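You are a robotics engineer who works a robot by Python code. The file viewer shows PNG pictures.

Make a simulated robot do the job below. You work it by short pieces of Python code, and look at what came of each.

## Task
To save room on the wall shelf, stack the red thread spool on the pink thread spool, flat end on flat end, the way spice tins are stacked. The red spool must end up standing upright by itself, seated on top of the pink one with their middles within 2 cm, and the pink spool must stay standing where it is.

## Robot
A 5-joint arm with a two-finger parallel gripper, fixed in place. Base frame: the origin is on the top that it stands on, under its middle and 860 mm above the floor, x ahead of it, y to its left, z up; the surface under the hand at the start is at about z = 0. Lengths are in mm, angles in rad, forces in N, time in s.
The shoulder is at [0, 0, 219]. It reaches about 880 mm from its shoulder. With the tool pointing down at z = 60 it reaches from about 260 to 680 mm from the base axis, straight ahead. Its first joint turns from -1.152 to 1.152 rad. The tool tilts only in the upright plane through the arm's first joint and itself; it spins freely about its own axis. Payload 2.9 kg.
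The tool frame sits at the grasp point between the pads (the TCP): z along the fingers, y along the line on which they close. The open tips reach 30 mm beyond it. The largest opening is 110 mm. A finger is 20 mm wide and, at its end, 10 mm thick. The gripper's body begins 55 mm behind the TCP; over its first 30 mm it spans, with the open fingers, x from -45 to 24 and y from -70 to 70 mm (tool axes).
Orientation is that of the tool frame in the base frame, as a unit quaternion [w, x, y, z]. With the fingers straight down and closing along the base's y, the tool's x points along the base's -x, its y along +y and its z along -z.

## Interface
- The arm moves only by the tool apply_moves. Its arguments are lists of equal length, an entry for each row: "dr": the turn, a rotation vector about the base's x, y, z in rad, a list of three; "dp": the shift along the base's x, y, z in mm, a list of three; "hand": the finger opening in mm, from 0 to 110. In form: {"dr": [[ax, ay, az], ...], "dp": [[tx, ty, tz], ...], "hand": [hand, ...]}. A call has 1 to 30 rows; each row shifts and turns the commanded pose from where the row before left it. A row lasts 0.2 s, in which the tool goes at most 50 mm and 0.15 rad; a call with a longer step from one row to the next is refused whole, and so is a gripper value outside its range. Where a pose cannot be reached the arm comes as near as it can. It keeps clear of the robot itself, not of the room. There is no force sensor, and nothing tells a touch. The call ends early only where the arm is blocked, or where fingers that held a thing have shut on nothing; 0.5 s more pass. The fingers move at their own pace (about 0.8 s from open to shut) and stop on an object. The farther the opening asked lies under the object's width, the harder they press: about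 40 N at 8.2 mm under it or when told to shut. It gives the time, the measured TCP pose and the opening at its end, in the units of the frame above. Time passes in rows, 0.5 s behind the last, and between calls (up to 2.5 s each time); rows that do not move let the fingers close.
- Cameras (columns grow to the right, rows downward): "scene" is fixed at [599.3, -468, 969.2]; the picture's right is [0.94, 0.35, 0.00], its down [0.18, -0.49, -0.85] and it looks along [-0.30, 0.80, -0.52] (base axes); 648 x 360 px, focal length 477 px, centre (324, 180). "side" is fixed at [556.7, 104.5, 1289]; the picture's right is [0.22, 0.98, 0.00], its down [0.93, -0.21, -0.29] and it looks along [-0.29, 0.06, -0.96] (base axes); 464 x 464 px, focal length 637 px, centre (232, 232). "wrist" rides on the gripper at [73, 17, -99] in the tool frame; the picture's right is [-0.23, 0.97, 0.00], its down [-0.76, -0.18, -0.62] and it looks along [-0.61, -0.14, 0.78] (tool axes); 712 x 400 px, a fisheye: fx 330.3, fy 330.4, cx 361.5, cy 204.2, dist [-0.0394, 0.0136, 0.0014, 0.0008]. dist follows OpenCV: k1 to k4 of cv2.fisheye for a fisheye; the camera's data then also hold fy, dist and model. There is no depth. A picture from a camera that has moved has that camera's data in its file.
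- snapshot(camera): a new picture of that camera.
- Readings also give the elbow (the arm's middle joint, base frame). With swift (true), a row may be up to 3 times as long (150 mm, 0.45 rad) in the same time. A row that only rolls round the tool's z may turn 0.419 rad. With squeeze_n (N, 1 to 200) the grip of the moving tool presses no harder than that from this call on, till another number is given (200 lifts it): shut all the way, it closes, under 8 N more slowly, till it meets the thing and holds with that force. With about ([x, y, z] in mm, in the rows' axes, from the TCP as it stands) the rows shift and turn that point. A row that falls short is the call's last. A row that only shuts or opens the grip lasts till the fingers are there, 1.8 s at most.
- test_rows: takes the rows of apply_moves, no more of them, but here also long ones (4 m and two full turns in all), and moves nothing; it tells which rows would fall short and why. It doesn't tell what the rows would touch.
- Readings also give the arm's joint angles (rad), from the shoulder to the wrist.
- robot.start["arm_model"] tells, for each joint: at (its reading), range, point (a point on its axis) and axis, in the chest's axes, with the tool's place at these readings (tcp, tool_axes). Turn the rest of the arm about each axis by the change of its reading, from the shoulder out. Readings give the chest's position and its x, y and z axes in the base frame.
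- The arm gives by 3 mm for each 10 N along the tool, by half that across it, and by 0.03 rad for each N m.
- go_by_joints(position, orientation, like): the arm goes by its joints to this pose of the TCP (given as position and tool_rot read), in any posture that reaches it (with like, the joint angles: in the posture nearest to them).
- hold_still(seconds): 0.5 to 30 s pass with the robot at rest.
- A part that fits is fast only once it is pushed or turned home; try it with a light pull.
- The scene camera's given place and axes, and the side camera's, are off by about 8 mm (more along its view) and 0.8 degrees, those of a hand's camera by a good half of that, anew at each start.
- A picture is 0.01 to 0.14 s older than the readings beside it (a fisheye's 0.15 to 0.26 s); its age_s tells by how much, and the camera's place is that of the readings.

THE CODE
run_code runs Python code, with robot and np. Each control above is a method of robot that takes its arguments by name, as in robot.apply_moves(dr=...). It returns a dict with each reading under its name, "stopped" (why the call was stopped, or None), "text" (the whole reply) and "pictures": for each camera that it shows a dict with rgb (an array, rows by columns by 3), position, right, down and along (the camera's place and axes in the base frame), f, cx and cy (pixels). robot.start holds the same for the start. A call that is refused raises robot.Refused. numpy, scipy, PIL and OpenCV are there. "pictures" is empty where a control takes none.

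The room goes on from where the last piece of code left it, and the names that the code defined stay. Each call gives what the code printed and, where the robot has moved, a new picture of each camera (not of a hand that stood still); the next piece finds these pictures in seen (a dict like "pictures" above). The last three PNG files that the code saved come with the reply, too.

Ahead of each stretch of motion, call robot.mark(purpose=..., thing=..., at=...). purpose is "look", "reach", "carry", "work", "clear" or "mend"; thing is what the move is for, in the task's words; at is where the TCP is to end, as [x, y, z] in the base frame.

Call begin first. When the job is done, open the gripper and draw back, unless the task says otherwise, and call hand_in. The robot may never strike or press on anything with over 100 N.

Request:
begin()

```text
The code runs in /workdir/runs/start0.
time: 0.0
position: [365.5, -54.5, 439.1]
tool_rot: [-0.001, 0.0, 1.0, 0.0]
gripper_width: 110.0
joint angles: [0.15, 0.03, 0.0, 1.382, 0.0, 1.73, -0.15]
elbow: [35.7, -6.6, 560.8]
chest position: [-0.6, 0.4, 219.7]
chest axes: [[1.0, 0.0, 0.0], [0.0, 1.0, 0.0], [0.0, 0.0, 1.0]]
at 0 s; pictures: scene, wrist, side
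```

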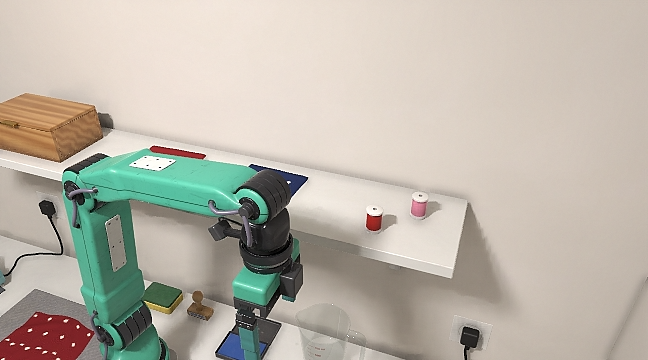

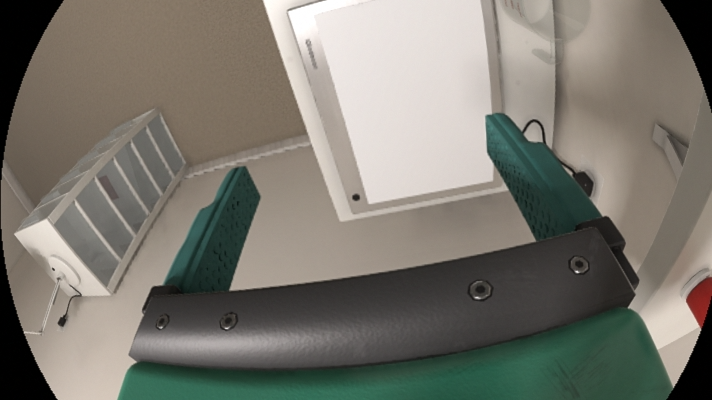

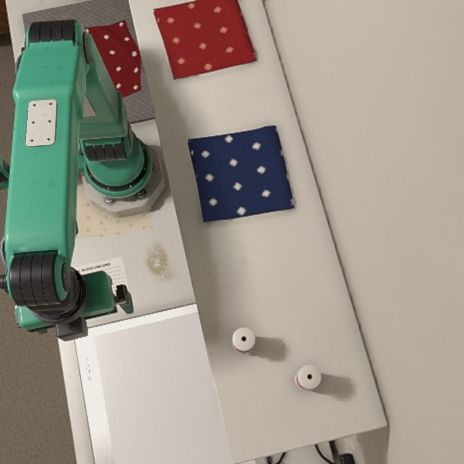

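```python
from PIL import Image
import cv2
S=robot.start
print({k:v for k,v in S.items() if k not in('pictures',)})
for c,p in S['pictures'].items():
    print(c,{k:v for k,v in p.items() if k!='rgb'})
def crop(p,x0,y0,x1,y1,s,name):
    im=Image.fromarray(np.asarray(p['rgb'] if isinstance(p,dict) else p).astype(np.uint8)).crop((x0,y0,x1,y1)).resize(((x1-x0)*s,(y1-y0)*s),Image.BICUBIC); im.save(name)
crop(S['pictures']['scene'],350,180,450,250,10,'a.png')
crop(S['pictures']['side'],220,315,340,405,8,'b.png')
```

```text
{'stopped': None, 'text': 'time: 0.0\nposition: [365.5, -54.5, 439.1]\ntool_rot: [-0.001, 0.0, 1.0, 0.0]\ngripper_width: 110.0\njoint angles: [0.15, 0.03, 0.0, 1.382, 0.0, 1.73, -0.15]\nelbow: [35.7, -6.6, 560.8]\nchest position: [-0.6, 0.4, 219.7]\nchest axes: [[1.0, 0.0, 0.0], [0.0, 1.0, 0.0], [0.0, 0.0, 1.0]]', 'time': 0.0, 'position': [365.5, -54.5, 439.1], 'tool_rot': [-0.001, 0.0, 1.0, 0.0], 'gripper_width': 110.0, 'joint angles': [0.15, 0.03, 0.0, 1.382, 0.0, 1.73, -0.15], 'elbow': [35.7, -6.6, 560.8], 'chest position': [-0.6, 0.4, 219.7], 'chest axes': [[1.0, 0.0, 0.0], [0.0, 1.0, 0.0], [0.0, 0.0, 1.0]], 'arm_model': {'at': [0.15027, 0.03002, 0.0, 1.38213, 0.0, 1.72945, -0.15027], 'range': [[-1.11701, 1.11701], [-1.46608, 2.05949], [0.0, 0.0], [0.03491, 2.56563], [0.0, 0.0], [-1.8675, 2.16421], [-3.00197, 3.00197]], 'point': [[0.0, 0.0, -119.0], [0.0, 0.0, 0.0], [3.0, -0.5, 102.0], [38.8, -5.9, 339.0], [140.5, -21.3, 384.9], [366.2, -55.5, 421.4], [366.2, -55.5, 355.4]], 'axis': [[0.0, 0.0, -1.0], [0.1498, 0.9887, 0.0], [0.0, 0.0, 0.0], [0.1498, 0.9887, 0.0], [0.0, 0.0, 0.0], [0.1498, 0.9887, 0.0], [0.0, 0.0, -1.0]], 'slides': [False, False, False, False, False, False, False], 'tcp': [366.2, -55.5, 220.4], 'tool_axes': [[-1.0, 0.0, 0.0], [0.0, 1.0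, 0.0], [0.0, 0.0, -1.0]]}}
scene {'position': array([ 599.3, -468. ,  969.2]), 'right': array([0.9356, 0.3531, 0.    ]), 'down': array([ 0.1844, -0.4885, -0.8528]), 'along': array([-0.3011,  0.7979, -0.5222]), 'f': 476.8, 'cx': 324.0, 'cy': 180.0, 'age_s': 0.087}
wrist {'position': array([293.7, -37.9, 538.1]), 'right': array([2.268e-01, 9.739e-01, 5.000e-04]), 'down': array([ 0.7615, -0.1776,  0.6234]), 'along': array([ 0.6073, -0.1409, -0.7819]), 'f': 330.3, 'cx': 361.5, 'cy': 204.2, 'fy': 330.4, 'dist': array([-0.0394,  0.0136,  0.0014,  0.0008]), 'model': 'fisheye', 'age_s': 0.177}
side {'position': array([ 556.7,  104.5, 1289. ]), 'right': array([0.2211, 0.9752, 0.    ]), 'down': array([ 0.9326, -0.2115, -0.2925]), 'along': array([-0.2853,  0.0647, -0.9563]), 'f': 637.4, 'cx': 232.0, 'cy': 232.0, 'age_s': 0.092}
at 0 s; pictures: a.png, b.png
```

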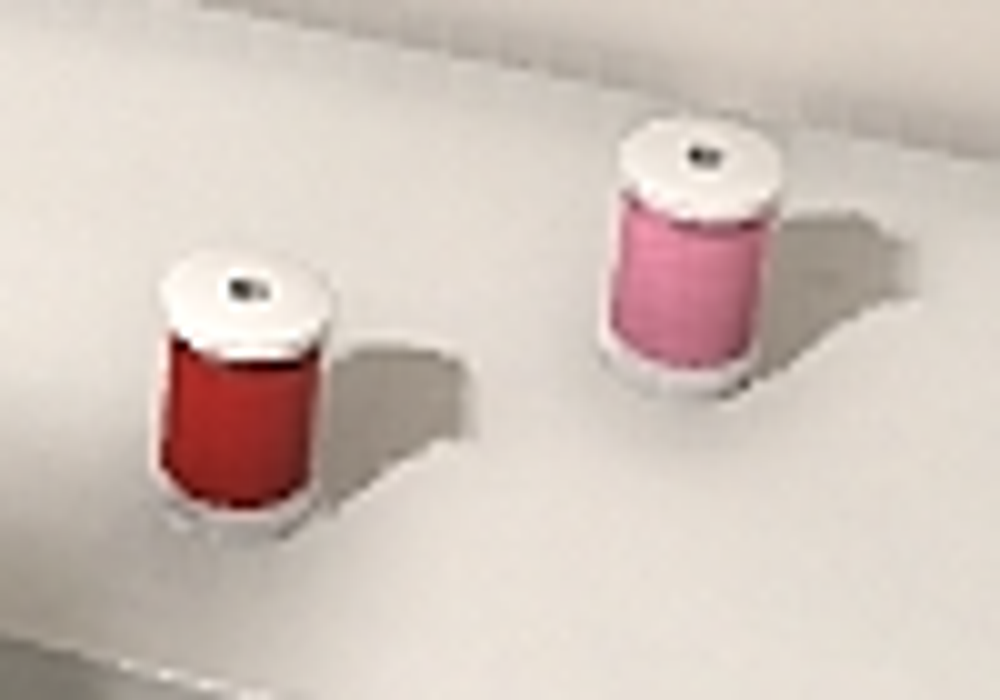

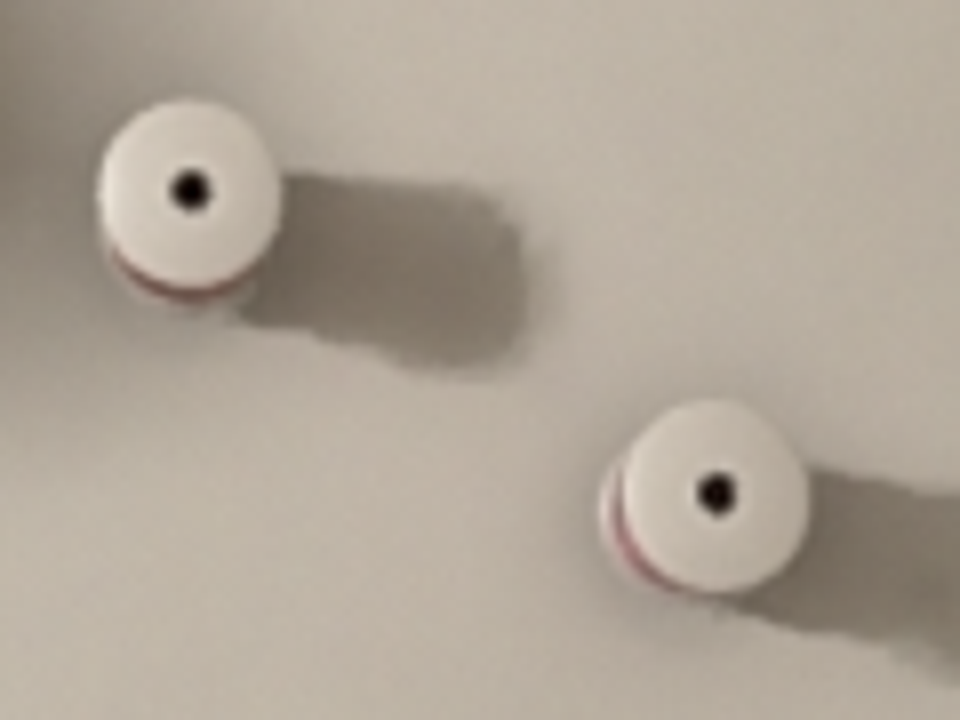

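```python
def ray(p,u,v):
    # u,v in pixel-edge coordinates
    if p.get('model')=='fisheye':
        x=(u-p['cx'])/p['f']; y=(v-p['cy'])/p['fy']; rd=np.hypot(x,y); th=rd; k=p['dist']
        for i in range(30):
            th=rd/(1+k[0]*th**2+k[1]*th**4+k[2]*th**6+k[3]*th**8)
        d=np.array([np.sin(th)*x/rd,np.sin(th)*y/rd,np.cos(th)])
    else:
        d=np.array([(u-p['cx'])/p['f'],(v-p['cy'])/p['f'],1])
    w=d[0]*np.array(p['right'])+d[1]*np.array(p['down'])+d[2]*np.array(p['along'])
    return np.array(p['position'],float),w/np.linalg.norm(w)
def proj(p,X):
    d=np.array(X,float)-p['position']; x,y,z=d@p['right'],d@p['down'],d@p['along']
    if p.get('model')=='fisheye':
        r=np.hypot(x,y); th=np.arctan2(r,z);k=p['dist']; rd=th*(1+k[0]*th**2+k[1]*th**4+k[2]*th**6+k[3]*th**8)
        return np.array([p['cx']+p['f']*rd*x/r,p['cy']+p['fy']*rd*y/r]).T
    return np.array([p['cx']+p['f']*x/z,p['cy']+p['f']*y/z]).T
def tri(rs):
    A=np.zeros((3,3));b=np.zeros(3)
    for o,d in rs:
        M=np.eye(3)-np.outer(d,d);A+=M;b+=M@o
    X=np.linalg.solve(A,b)
    return X,[np.linalg.norm(np.cross(X-o,d)) for o,d in rs]
def atz(p,u,v,z):
    o,d=ray(p,u,v);return o+d*(z-o[2])/d[2]
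sc,sd,wr=[S['pictures'][k] for k in('scene','side','wrist')]
np.set_printoptions(precision=2,suppress=True)
R0=tri([ray(sc,374.8,209.0),ray(sd,220+190/8,315+190/8)]);P0=tri([ray(sc,420.4,195.6),ray(sd,220+716/8,315+494/8)])
print(R0,P0)
print('corner back',tri([ray(sc,467.5,200),ray(sd,387,426)]))
for X in(R0[0],P0[0]):
    print('diam', 23/637.4*((X-sd['position'])@sd['along']), 17/476.8*((X-sc['position'])@sc['along']))
    for h in (35,40,45): print(h,(proj(sc,X-[0,0,h])-proj(sc,X)))
crop(sc,0,60,648,360,2,'a.png');crop(sd,0,0,464,464,2,'b.png');crop(wr,600,200,712,400,5,'c.png')
```

```text
(array([459.56, 139.36, 536.48]), [np.float64(3.557692798811686), np.float64(3.5576927988114635)]) (array([519.17, 203.72, 536.27]), [np.float64(3.220863922383286), np.float64(3.2208639223834954)])
corner back (array([592.86, 284.82, 494.2 ]), [np.float64(3.6118661997841683), np.float64(3.611866199784265)])
diam 27.04885303893024 26.835465481722103
35 [-1.26 17.76]
40 [-1.43 20.23]
45 [-1.61 22.68]
diam 26.592454172900617 28.03022547356789
35 [-2.24 17.33]
40 [-2.55 19.74]
45 [-2.86 22.14]
at 0 s; pictures: a.png, b.png, c.png
```

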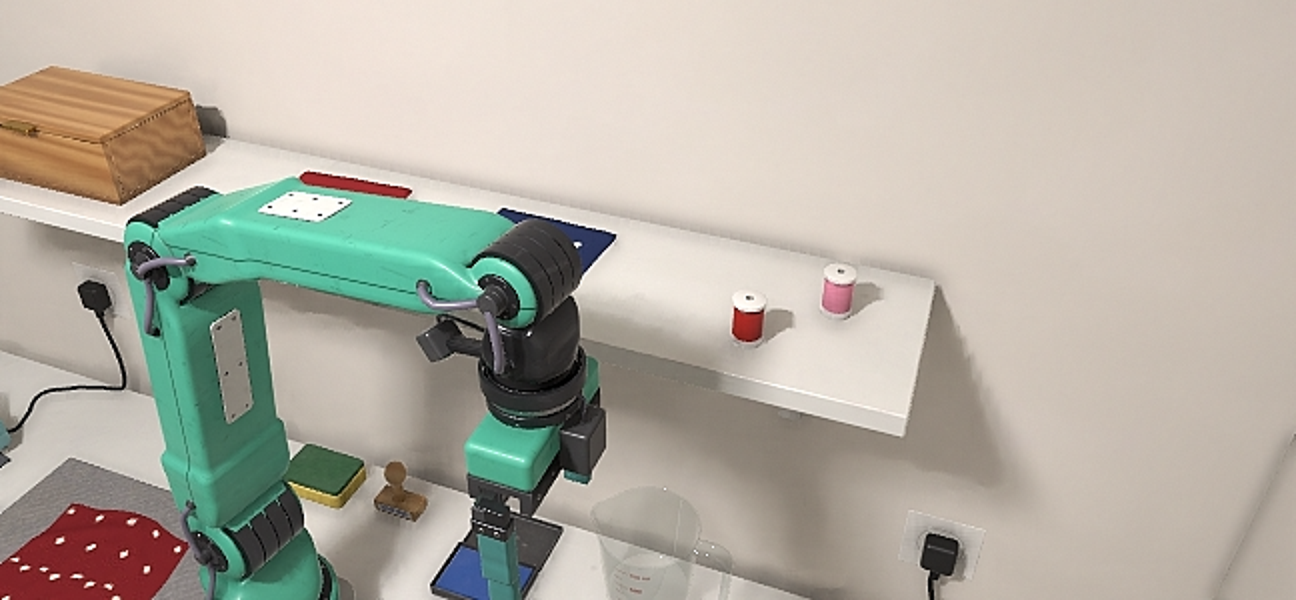

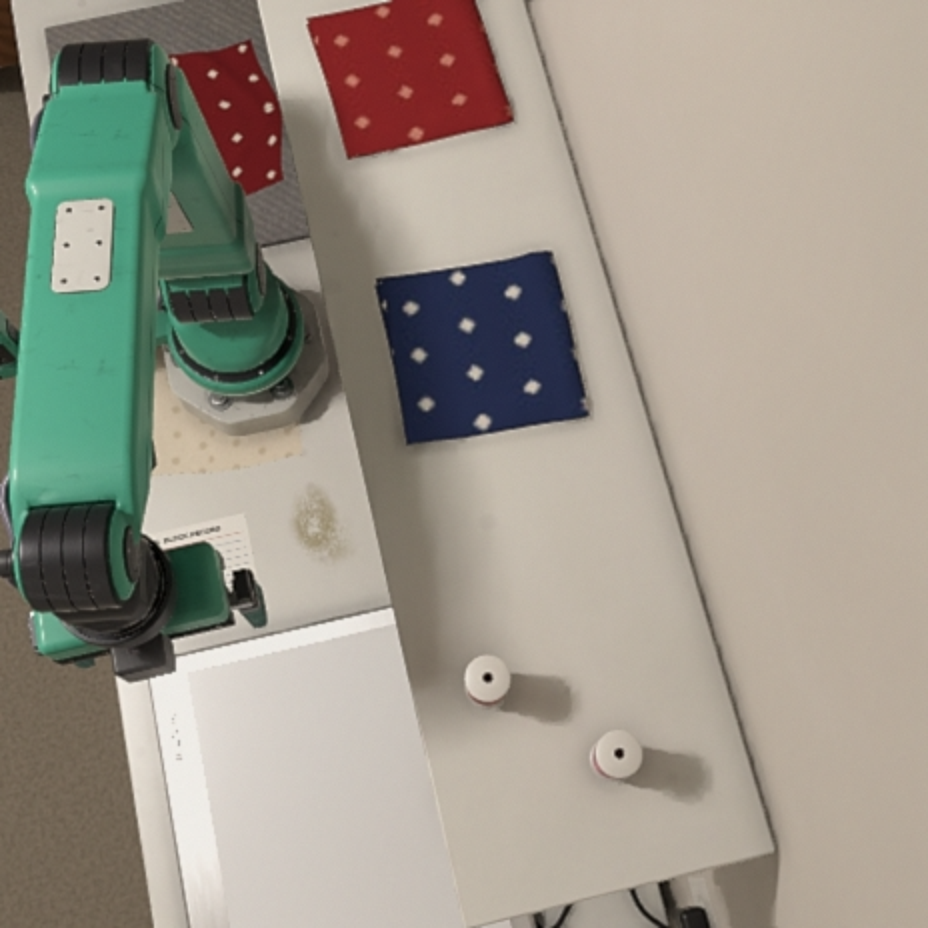

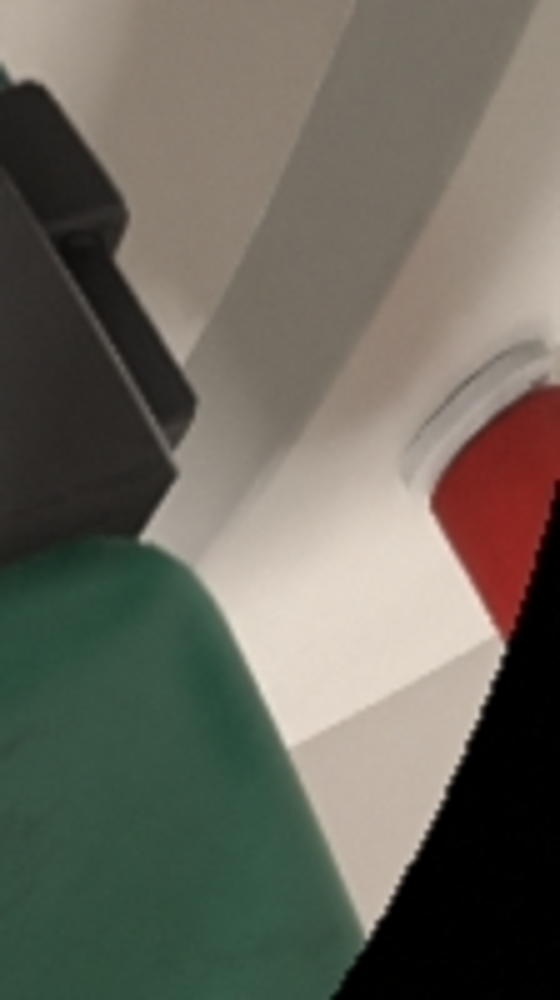

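```python
for uv in [(131,0),(160,125),(195,303),(232,462)]: print('front',atz(sd,*uv,497))
for uv in [(264,0),(387,426)]: print('back',atz(sd,*uv,497))
for uv in [(453,269),(300,233),(0,158)]: print('front sc',atz(sc,*uv,497))
print('cam in scene',proj(sc,wr['position']),'side',proj(sd,wr['position']))
am=S['arm_model'];ch=np.array(S['chest position'])
pts=[np.array(p)+[0,0,219] for p in am['point']]+[np.array(am['tcp'])+[0,0,219]]
T=pts[-1]
extra=[T+[0,55,-30],T+[0,-55,-30],wr['position']]+[T+[x,y,z] for x in(45,-24) for y in(-70,70) for z in(55,85)]
for p,n,box in((sc,'a.png',(40,130,340,360)),(sd,'b.png',(0,0,200,360))):
    s=4 if n=='a.png' else 3
    im=np.array(Image.fromarray(p['rgb']).crop(box).resize(((box[2]-box[0])*s,(box[3]-box[1])*s),Image.BICUBIC))
    for X in pts:
        u=(proj(p,X)-box[:2])*s; cv2.circle(im,tuple(int(a) for a in u),4,(255,0,0),-1)
    for X in extra:
        u=(proj(p,X)-box[:2])*s; cv2.circle(im,tuple(int(a) for a in u),3,(255,255,0),-1)
    Image.fromarray(im).save(n)
```

```text
front [-58.18  92.53 497.  ]
front [149.15  95.81 497.  ]
front [401.12  92.11 497.  ]
front [594.9   95.83 497.  ]
back [-15.18 282.17 497.  ]
back [596.34 284.42 497.  ]
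front sc [589.91  87.96 497.  ]
front sc [348.51  87.49 497.  ]
front sc [-325.22   99.69  497.  ]
cam in scene [227.2  253.06] side [ 71.8  235.64]
at 0 s; pictures: a.png, b.png
```

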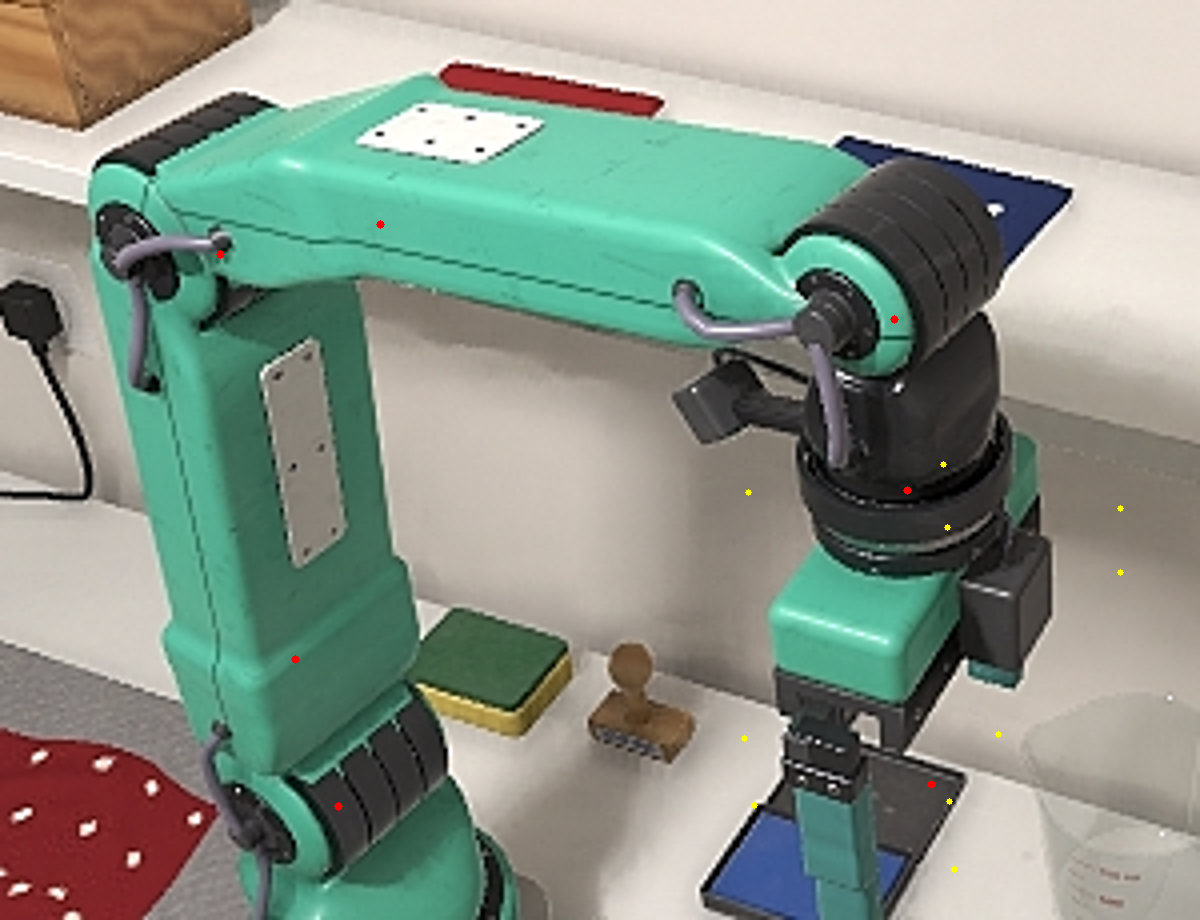

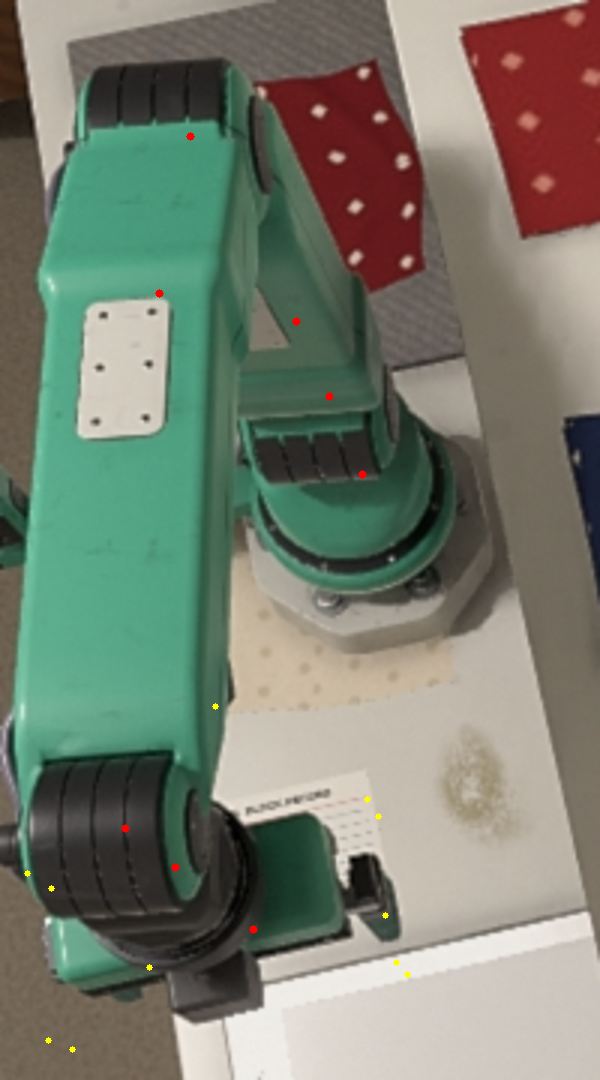

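```python
def grid(p,box,s,name,marks=(),step=10):
    rgb=p['rgb'] if isinstance(p,dict) else p
    im=np.array(Image.fromarray(np.asarray(rgb).astype(np.uint8)).crop(box).resize(((box[2]-box[0])*s,(box[3]-box[1])*s),Image.BICUBIC))
    for x in range(-(-box[0]//step)*step,box[2],step):
        cv2.line(im,((x-box[0])*s,0),((x-box[0])*s,8),(255,255,0),1);cv2.putText(im,str(x),((x-box[0])*s+2,20),0,0.4,(0,0,255),1)
    for y in range(-(-box[1]//step)*step,box[3],step):
        cv2.line(im,(0,(y-box[1])*s),(8,(y-box[1])*s),(255,255,0),1);cv2.putText(im,str(y),(10,(y-box[1])*s+4),0,0.4,(0,0,255),1)
    for m in marks:
        u=(np.array(m)-box[:2])*s; cv2.circle(im,(int(round(u[0])),int(round(u[1]))),2,(0,90,255),-1)
    Image.fromarray(im).save(name)
def avg(cam,n=6):
    ps=[robot.snapshot(camera=cam)['pictures'][cam] for i in range(n)]
    p=dict(ps[-1]);p['rgb']=np.mean([q['rgb'] for q in ps],0).round().astype(np.uint8);return p
sc0,sd0,wr0=sc,sd,wr
grid(sc0,(55,140,305,250),5,'a.png');grid(sd0,(0,10,140,330),4,'b.png');grid(sc0,(80,280,280,360),6,'c.png')
```

```text
at 0 s; pictures: a.png, b.png, c.png
```

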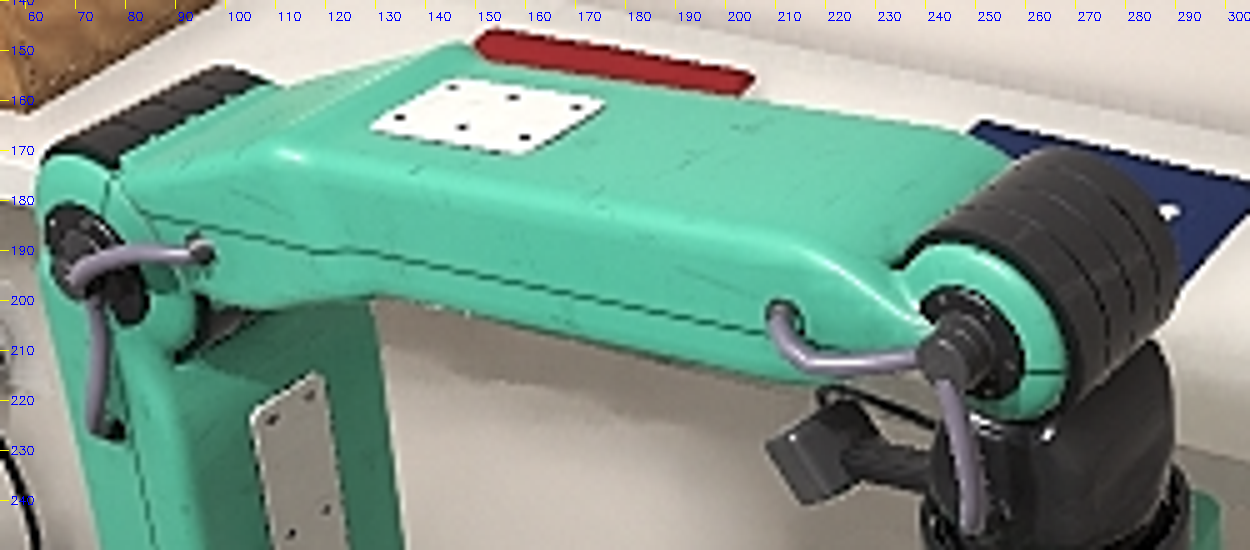

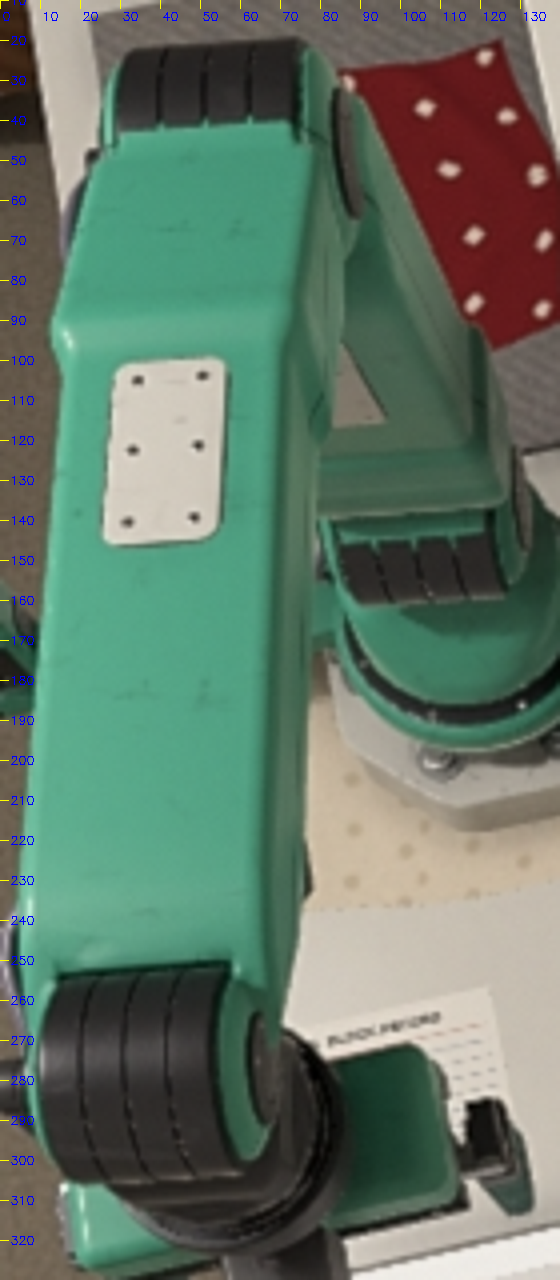

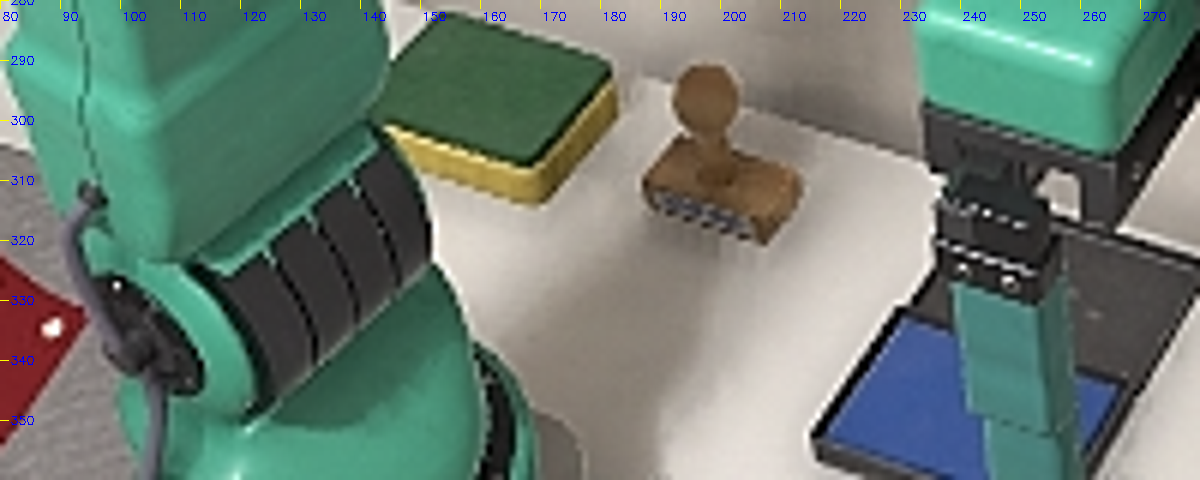

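```python
from scipy.optimize import least_squares
from scipy.spatial.transform import Rotation as Rot
def adj(p,v):
    q=dict(p);R=Rot.from_rotvec(v[3:6]).as_matrix()
    q['position']=np.array(p['position'])+v[:3]
    for k in('right','down','along'):q[k]=R@p[k]
    return q
ax=np.array([0.1498,0.9887,0]);Wj,Ej,Sj=pts[5],pts[3],pts[1]
pairs=[((145.6,157.5),(50.7,103.8)),((157.7,159.4),(49.6,121.3)),((170.3,161.5),(48.7,139.3)),((135,163.5),(34.4,105)),((147.4,165.4),(33.2,122.5)),((160,167.5),(31.9,140.6)),
((374.8,209.0),(243.75,338.75)),((420.4,195.6),(309.5,376.75)),((467.5,200),(387,426))]
X0=np.array([tri([ray(sc0,*a),ray(sd0,*b)])[0] for a,b in pairs])
def res0(v):
    a,b,c=adj(sc0,v[:6]),adj(sd0,v[6:12]),adj(wr0,v[12:18]);w=v[18:21];X=v[21:48].reshape(-1,3)
    r=list(v[:3]/7)+list(v[3:6]/0.01)+list(v[6:9]/7)+list(v[9:12]/0.01)+list(v[12:15]/3.5)+list(v[15:18]/0.006)+list((w-38)/8)
    for (ua,ub),x in zip(pairs,X): r+=list((proj(a,x)-ua)/0.5)+list((proj(b,x)-ub)/0.5)
    for J,ww,ua,ub in zip((Wj,Ej,Sj),w,((249.5,208.3),(74.5,193),(105,335.5)),((66.3,277),(87,48),(130,138.5))):
        r+=list((proj(a,J-ax*ww)-ua)/1.2)+list((proj(b,J+ax*ww)-ub)/1.2)
    r+=[(X[:6].mean(0)@ax)/1,(X[6,2]-X[7,2])/1]
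    d=c['position']-X[6];d[2]=0;d/=np.linalg.norm(d)
    r+=list((proj(c,np.r_[X[6,:2],X[8,2]]+13.5*d)-(692,277))/3)
    return np.array(r)
v0=np.r_[np.zeros(18),38,38,38,X0.ravel()]
so=least_squares(res0,v0,x_scale='jac');v1=so.x
print(so.cost,v1[:3],np.degrees(v1[3:6]),v1[6:9],np.degrees(v1[9:12]),v1[12:15],v1[18:21]);print(v1[21:].reshape(-1,3));print(so.fun[-16:])
scA,sdA=adj(sc0,v1[:6]),adj(sd0,v1[6:12]);X=v1[21:].reshape(-1,3);RT,PT=X[6],X[7]
for uv in [(131,0),(160,125),(195,303),(232,462)]: print('front',atz(sdA,*uv,RT[2]-40))
for uv in [(453,269),(300,233),(0,158)]: print('front sc',atz(scA,*uv,RT[2]-40))
print('cam',proj(scA,wr0['position']))
L1=np.linalg.norm(Ej-Sj);L2=np.linalg.norm(Wj-Ej)
def elbow(T,a):
    r=np.hypot(T[0],T[1])-201*np.cos(a);z=T[2]+201*np.sin(a)-219;D=np.hypot(r,z)
    e=np.arctan2(z,r)+np.arccos((L1**2+D**2-L2**2)/(2*L1*D));yaw=np.arctan2(T[1],T[0])
    return np.array([L1*np.cos(e)*np.cos(yaw),L1*np.cos(e)*np.sin(yaw),219+L1*np.sin(e)]),D
for a in(30,35,40,45,50): print(a,elbow(PT+[0,0,48],np.radians(a)),elbow(RT+[0,0,-10],np.radians(a)))
```

```text
6.770502717740543 [-0.2  -7.51 -8.56] [-0.23 -0.6   0.02] [ 6.6   0.34 -3.12] [ 0.27  0.8  -0.32] [ 0.17 -0.55 -1.04] [29.29 36.57 42.81]
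[[159.69 -14.95 631.  ]
 [183.88 -18.65 634.83]
 [207.91 -22.16 638.34]
 [156.67 -33.58 630.56]
 [181.04 -37.05 634.59]
 [205.21 -40.69 638.39]
 [456.52 145.46 513.09]
 [517.97 211.08 513.19]
 [593.82 293.79 470.7 ]]
[-0.32  0.67 -0.27  0.47 -0.03 -0.35  0.2   0.62  0.45  0.29 -0.11 -1.5
 -0.21 -0.09 -0.2  -0.09]
front [-86.02  99.85 473.09]
front [130.66 102.09 473.09]
front [391.84  96.87 473.09]
front [591.16  99.63 473.09]
front sc [594.39  93.84 473.09]
front sc [347.69  90.25 473.09]
front sc [-327.02   93.97  473.09]
cam [227.04 240.77]
30 (array([ 56.69,  23.1 , 554.73]), np.float64(586.8490626945301)) (array([-31.63, -10.08, 558.65]), np.float64(490.8898151725882))
35 (array([ 71.47,  29.13, 551.42]), np.float64(604.1956023316077)) (array([-20.63,  -6.57, 559.58]), np.float64(508.3344665492375))
40 (array([ 88.84,  36.2 , 546.5 ]), np.float64(621.702591199619)) (array([ -7.97,  -2.54, 560.16]), np.float64(525.8681311349915))
45 (array([109.29,  44.54, 539.21]), np.float64(639.2291008059611)) (array([  6.22,   1.98, 560.2 ]), np.float64(543.3552145648047))
50 (array([134.07,  54.64, 528.03]), np.float64(656.6455115320982)) (array([ 21.86,   6.97, 559.49]), np.float64(560.673187718478))
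at 0 s; pictures: none, as the robot has not moved
```

```python
def pose(yaw,r,z,a,roll=0):
    return np.array([r*np.cos(yaw),r*np.sin(yaw),z]),Rot.from_euler('z',yaw)*Rot.from_euler('y',np.pi/2+a)*Rot.from_euler('z',roll)
cmd=(np.array(am['tcp'])+[0,0,219],Rot.from_euler('y',np.pi))
def rows(ps,hands):
    p,R=cmd;dp=[];dr=[]
    for q,Q in ps:
        dp.append((q-p).tolist());dr.append((Q*R.inv()).as_rotvec().tolist());p,R=q,Q
    return dict(dp=dp,dr=dr,hand=[float(h) for h in hands])
def fk(q):
    P=np.array(am['tcp']);R=Rot.from_matrix(np.array(am['tool_axes']).T)
    for i in (6,5,3,1,0):
        r=Rot.from_rotvec(np.array(am['axis'][i])*(q[i]-am['at'][i]));o=np.array(am['point'][i]);P=o+r.apply(P-o);R=r*R
    return P+[0,0,219],R
def ss(t,a=0,b=1):
    t=np.clip((t-a)/(b-a),0,1);return t*t*(3-2*t)
A=np.radians(40)
yR,rR=np.arctan2(RT[1],RT[0]),np.hypot(*RT[:2])
y0,r0,z0=-0.15027,np.hypot(366.2,55.5),439.4
r1,z1=rR-70*np.cos(A),RT[2]-8+70*np.sin(A)
N=14;ps=[];hs=[]
for i in range(1,N+1):
    t=i/N
    ps.append(pose(y0+(yR-y0)*ss(t,0.2,1),r0+(r1-r0)*ss(t),z0+(z1-z0)*ss(t,0,0.6),np.pi/2+(A-np.pi/2)*ss(t,0,0.85),y0*(1-ss(t))));hs.append(110-50*ss(t,0.05,0.6))
hs=[110,105,95,85,75,66,60]+[60]*7
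rw=rows(ps,hs)
print(np.linalg.norm(rw['dp'],axis=1),np.linalg.norm(rw['dr'],axis=1))
body=np.array([[x,y,z] for x in(-45,24) for y in(-75,75) for z in(-55,-110)]+[[x,y,30] for x in(-10,10) for y in(-65,65)]+[[73+dx,17+dy,-105+dz] for dx in(-15,25) for dy in(-20,20) for dz in(-22,18)])
for p,R in ps:
    B=p+R.apply(body);print(p,'clear',np.min(np.hypot(np.maximum(92-B[:,1],0),np.maximum(B[:,2]-480,0))).round())
print(robot.test_rows(**rw)['text'])
```

```text
[ 4.41 11.72 16.79 20.36 23.57 25.53 26.11 25.74 25.54 24.8  22.38 18.19
 12.21  4.46] [0.02 0.05 0.07 0.09 0.1  0.11 0.12 0.11 0.1  0.09 0.06 0.04 0.02 0.01]
[367.   -55.57 443.73] clear 75.0
[369.23 -55.91 455.24] clear 77.0
[372.67 -56.26 471.67] clear 83.0
[377.81 -51.55 490.79] clear 79.0
[384.36 -40.17 510.37] clear 68.0
[391.39 -23.25 528.14] clear 53.0
[397.94  -2.04 541.89] clear 41.0
[403.21  22.02 549.36] clear 38.0
[406.69  47.31 550.09] clear 39.0
[408.27  72.07 550.09] clear 41.0
[408.22  94.44 550.09] clear 42.0
[407.17 112.6  550.09] clear 43.0
[405.97 124.76 550.09] clear 43.0
[405.42 129.18 550.09] clear 43.0
every row is in reach
at 0 s; pictures: scene, wrist, side
```

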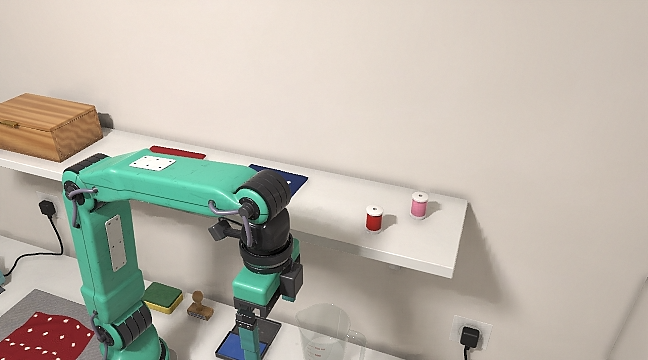

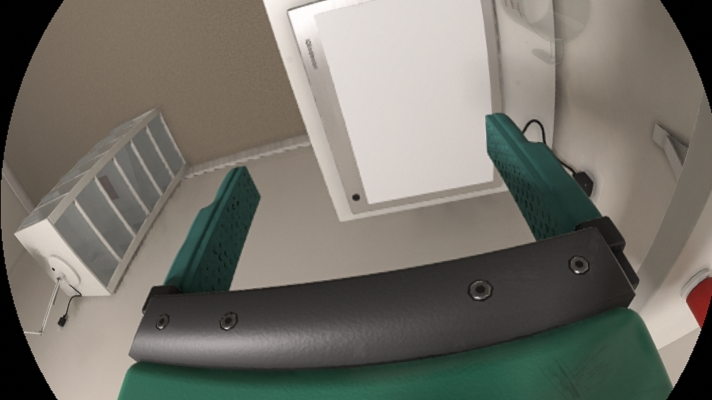

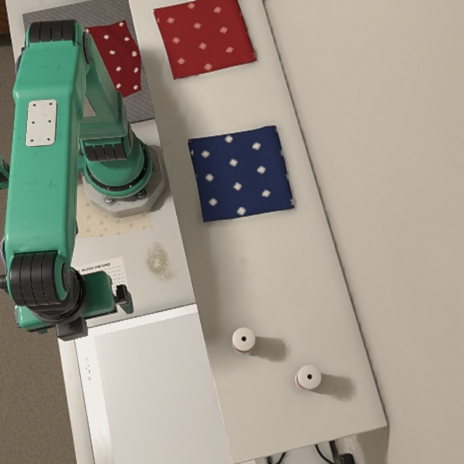

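```python
robot.mark(purpose="reach",thing="red thread spool",at=(RT+[0,0,-8]).tolist())
def go(ps,hs,**k):
    global cmd
    r=robot.apply_moves(**rows(ps,hs),**k);cmd=ps[-1];print(r['text']);print('cmd',cmd[0],'fk',fk(r['joint angles'])[0],'stopped',r['stopped']);return r
r1_=go(ps,hs)
```

```text
time: 3.5
position: [407.3, 128.1, 550.2]
tool_rot: [0.419, -0.139, 0.895, 0.064]
gripper_width: 59.9
joint angles: [-0.305, -0.223, 0.0, 1.513, 0.0, 0.979, -0.002]
elbow: [-47.1, -11.8, 558.0]
joints allow a turn about the tool's z of: [2.967, -2.967]
chest position: [-0.6, 0.4, 219.7]
chest axes: [[1.0, 0.0, 0.0], [0.0, 1.0, 0.0], [0.0, 0.0, 1.0]]
cmd [405.42 129.18 550.09] fk [406.1  127.79 549.95] stopped None
at 3 s; pictures: scene, wrist, side
```

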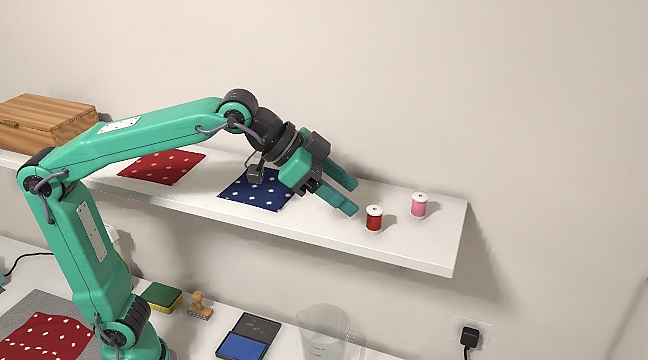

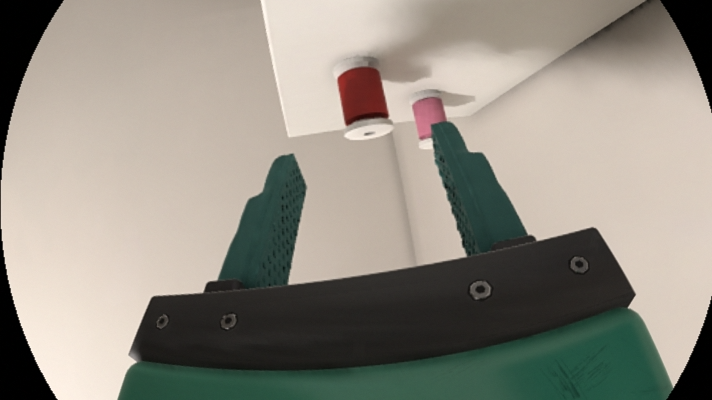

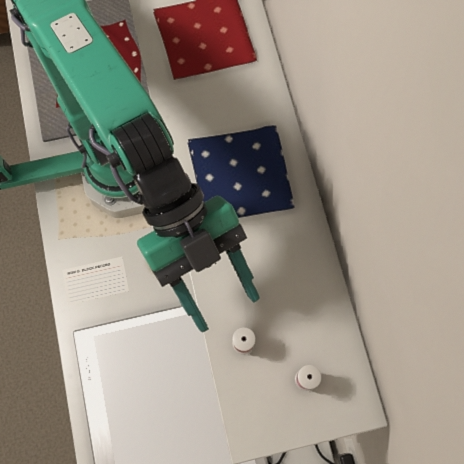

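```python
sc1,sd1,wr1=avg('scene'),avg('side'),avg('wrist')
rr=robot.snapshot(camera='wrist');print(rr['text']);print({k:v for k,v in wr1.items() if k!='rgb'})
q1=rr.get('joint angles',r1_['joint angles']);T1,Q1=fk(q1)
tips=[T1+Q1.apply([x,y,30]) for x in(-10,10) for y in(-40,-30,30,40)]
def circ(C,r,n=16): return [C+[r*np.cos(a),r*np.sin(a),0] for a in np.linspace(0,2*np.pi,n,endpoint=False)]
M=tips+[RT,PT]+circ(RT,14)+circ(RT-[0,0,41],14)+circ(PT,14)+circ(PT-[0,0,41],14)
grid(wr1,(260,40,480,200),6,'a.png',[proj(wr1,x) for x in M])
grid(sc1,(310,160,440,245),10,'b.png',[proj(scA,x) for x in M])
grid(sd1,(170,260,330,400),8,'c.png',[proj(sdA,x) for x in M])
```

```text
taken
{'position': array([284.8, 107.9, 557.1]), 'right': array([-0.16,  0.97,  0.17]), 'down': array([ 0.06, -0.16,  0.98]), 'along': array([ 0.99,  0.16, -0.04]), 'f': 330.3, 'cx': 361.5, 'cy': 204.2, 'fy': 330.4, 'dist': array([-0.04,  0.01,  0.  ,  0.  ]), 'model': 'fisheye', 'age_s': 0.172}
at 3 s; pictures: a.png, b.png, c.png
```

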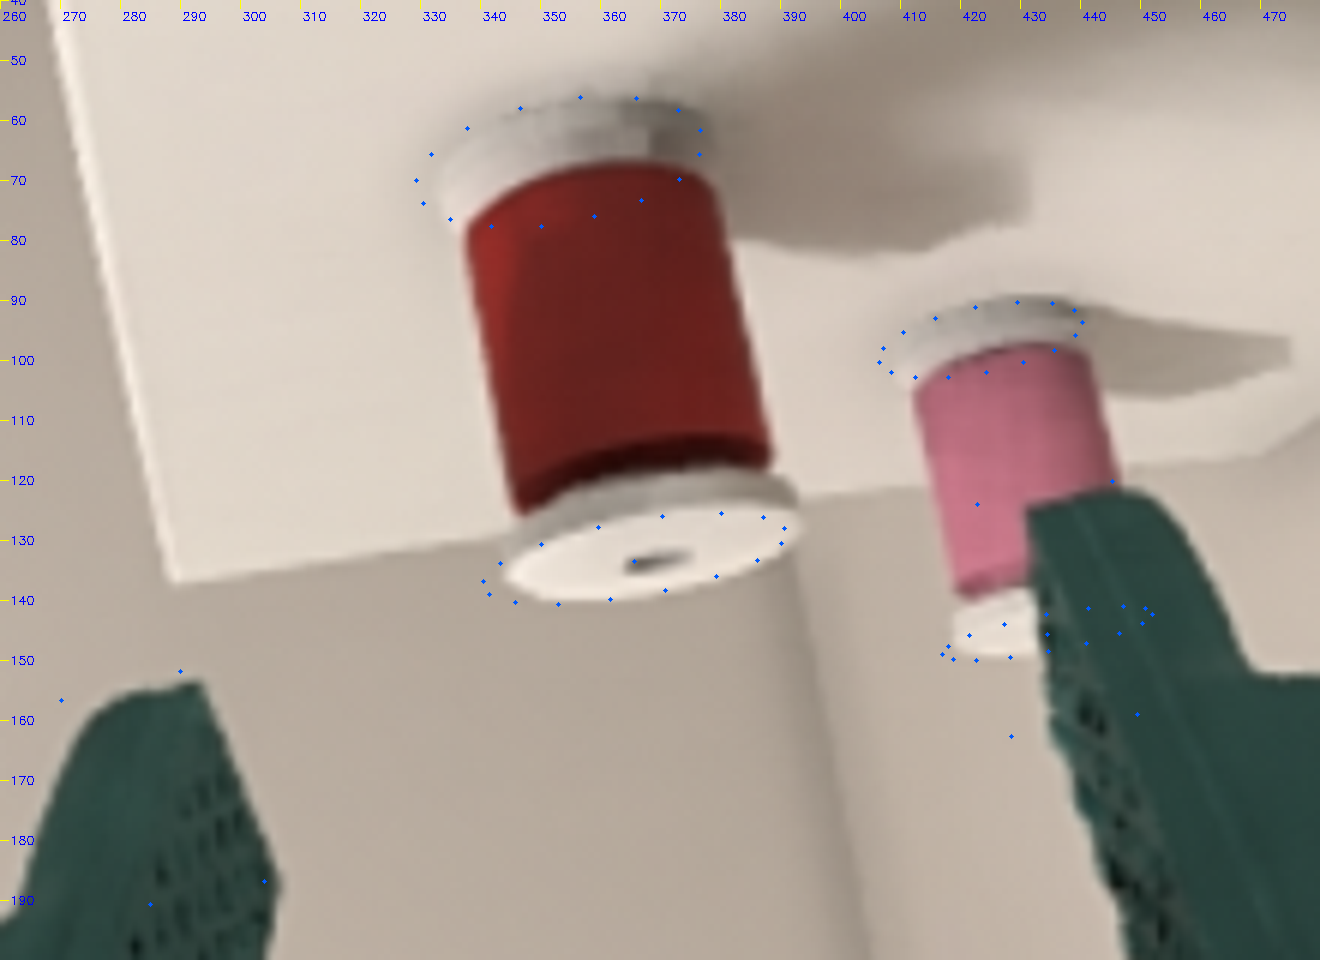

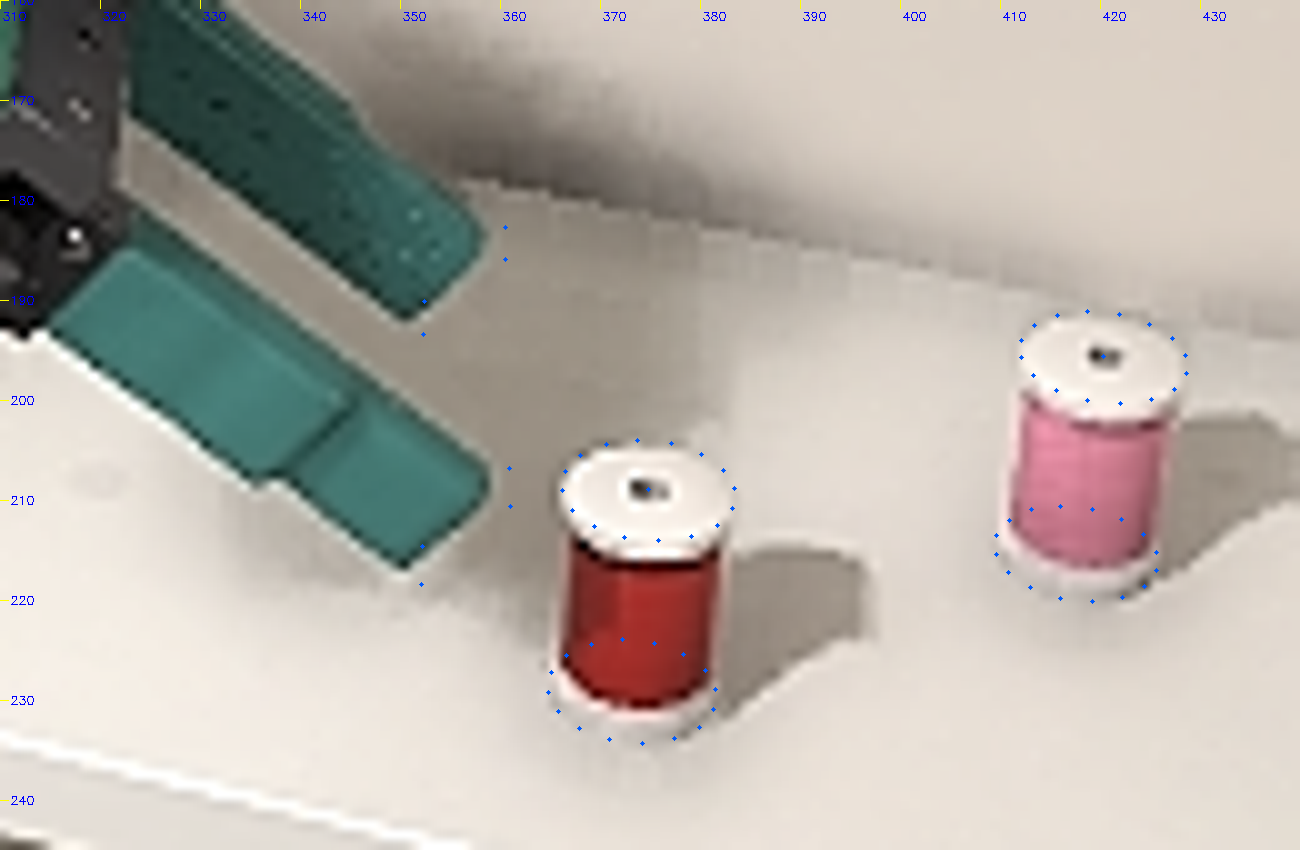

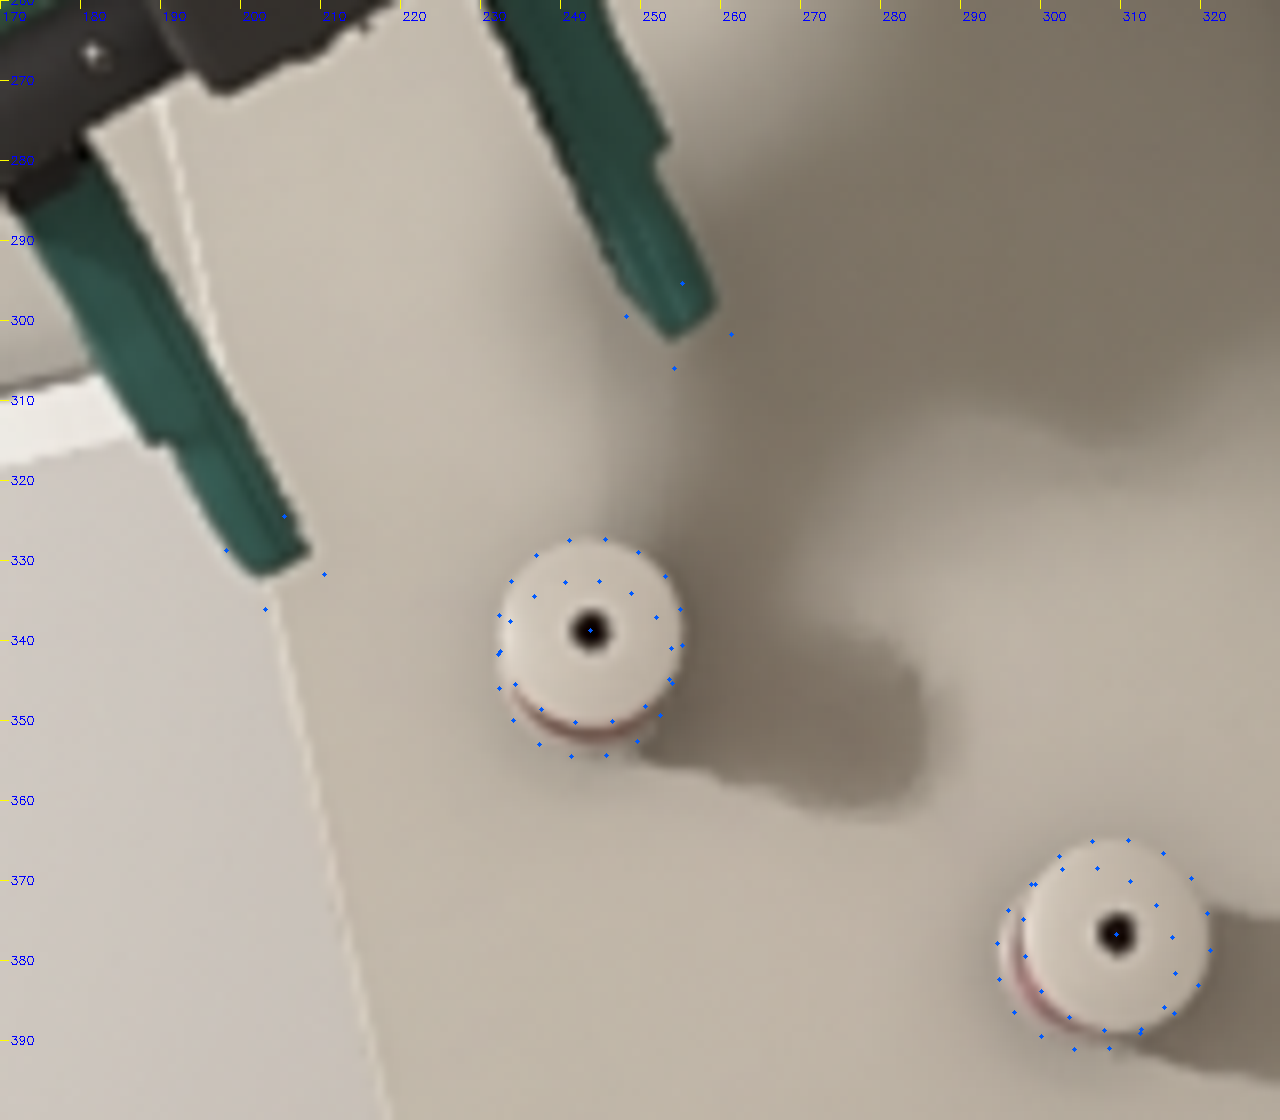

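```python
# nominal hand camera in the tool frame
qs=r1_['tool_rot'];Qm=Rot.from_quat([*qs[1:],qs[0]])
camT={k:Qm.inv().apply(wr1[k]) for k in('right','down','along')};camT['position']=Qm.inv().apply(wr1['position']-np.array(r1_['position']))
print(camT)
camT={'right':np.array([-.2268,.9739,0]),'down':np.array([-.7627,-.1776,-.6218]),'along':np.array([-.6057,-.1410,.7831]),'position':np.array([73.,17,-99])}
def wcam(T,Q,v=np.zeros(6)):
    c=adj({**wr1,**camT},v);c['position']=T+Q.apply(c['position'])
    for k in('right','down','along'):c[k]=Q.apply(c[k])
    return c
def ed(p,C,r,uv):
    U=proj(p,np.array(circ(C,r,720)));return [np.min(np.linalg.norm(U-u,axis=1)) for u in uv]
def res1(v):
    r=list(res0(v[:48]));a,b=adj(sc0,v[:6]),adj(sd0,v[6:12]);X=v[21:48].reshape(-1,3)
    c=wcam(T1,Q1,v[48:54]);L,H,rad,g=v[54:58]
    r+=list(v[48:51]/3)+list(v[51:54]/0.006)+[(L-29.5)/1,(H-41)/2,(rad-13.8)/1,(g-30.2)/0.5]
    tp=lambda x,y:T1+Q1.apply([x,y,L])
    for x,u,s in((tp(10,-g),(293.5,153.3),1.2),(tp(-10,-g),(307.2,187),1.2),(tp(10,g),(430.8,124.3),1.2),(X[6],(368.8,132.6),.7)): r+=list((proj(c,x)-u)/s)
    for x,u in((tp(-10,-g),(209,329)),(tp(-10,g),(253.3,303.2))): r+=list((proj(b,x)-u)/0.8)
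    for x,u in((tp(10,g),(350.5,192.4)),(tp(-10,g),(359.2,184.6)),(tp(10,-g-9),(350.3,217.2))): r+=list((proj(a,x)-u)/0.7)
    r+=[e/0.7 for e in ed(c,X[6],rad,[(343.8,136),(393.7,127.3),(360,140),(376,124.2)])]
    r+=[e/1 for e in ed(c,X[6]-[0,0,H],rad,[(360,55.8),(348,58),(372,56.7)])]
    r+=[e/1 for e in ed(c,X[7]-[0,0,H],rad,[(432,89),(420,91.5)])+ed(c,X[7],rad,[(418.7,147),(426,149.3)])]
    r+=[e/0.5 for e in ed(b,X[6],rad,[(255.2,338.7),(232.4,338.7),(243.7,327.2)])]
    return np.array(r)
so=least_squares(res1,np.r_[v1,np.zeros(6),29.5,41,13.8,30.2],x_scale='jac',diff_step=None);v2=so.x
print(so.cost,v2[48:51],np.degrees(v2[51:54]),v2[54:]);X=v2[21:48].reshape(-1,3);print(X[6:]);print(so.fun[-32:])
scB,sdB=adj(sc0,v2[:6]),adj(sd0,v2[6:12])
```

```text
{'right': array([-0.23,  0.97,  0.  ]), 'down': array([-0.76, -0.18, -0.62]), 'along': array([-0.61, -0.14,  0.78]), 'position': array([ 73.4 ,  17.78, -98.78])}
11.310881719430833 [-0.44 -1.91  0.73] [-0.08 -0.05  0.05] [28.51 41.32 14.05 30.52]
[[458.47 145.31 512.38]
 [520.33 211.1  512.09]
 [596.84 293.86 469.56]]
[-0.07 -0.65  0.14  0.7  -0.7  -0.06  0.12 -0.14  0.51  0.55  0.46  0.07
  0.27 -0.27 -0.54  0.2   0.27 -0.16  0.03  0.06  0.71  0.81  0.12  0.06
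  0.19  0.56  0.06  0.35  0.25  0.18  0.49  0.07]
at 3 s; pictures: none, as the robot has not moved
```

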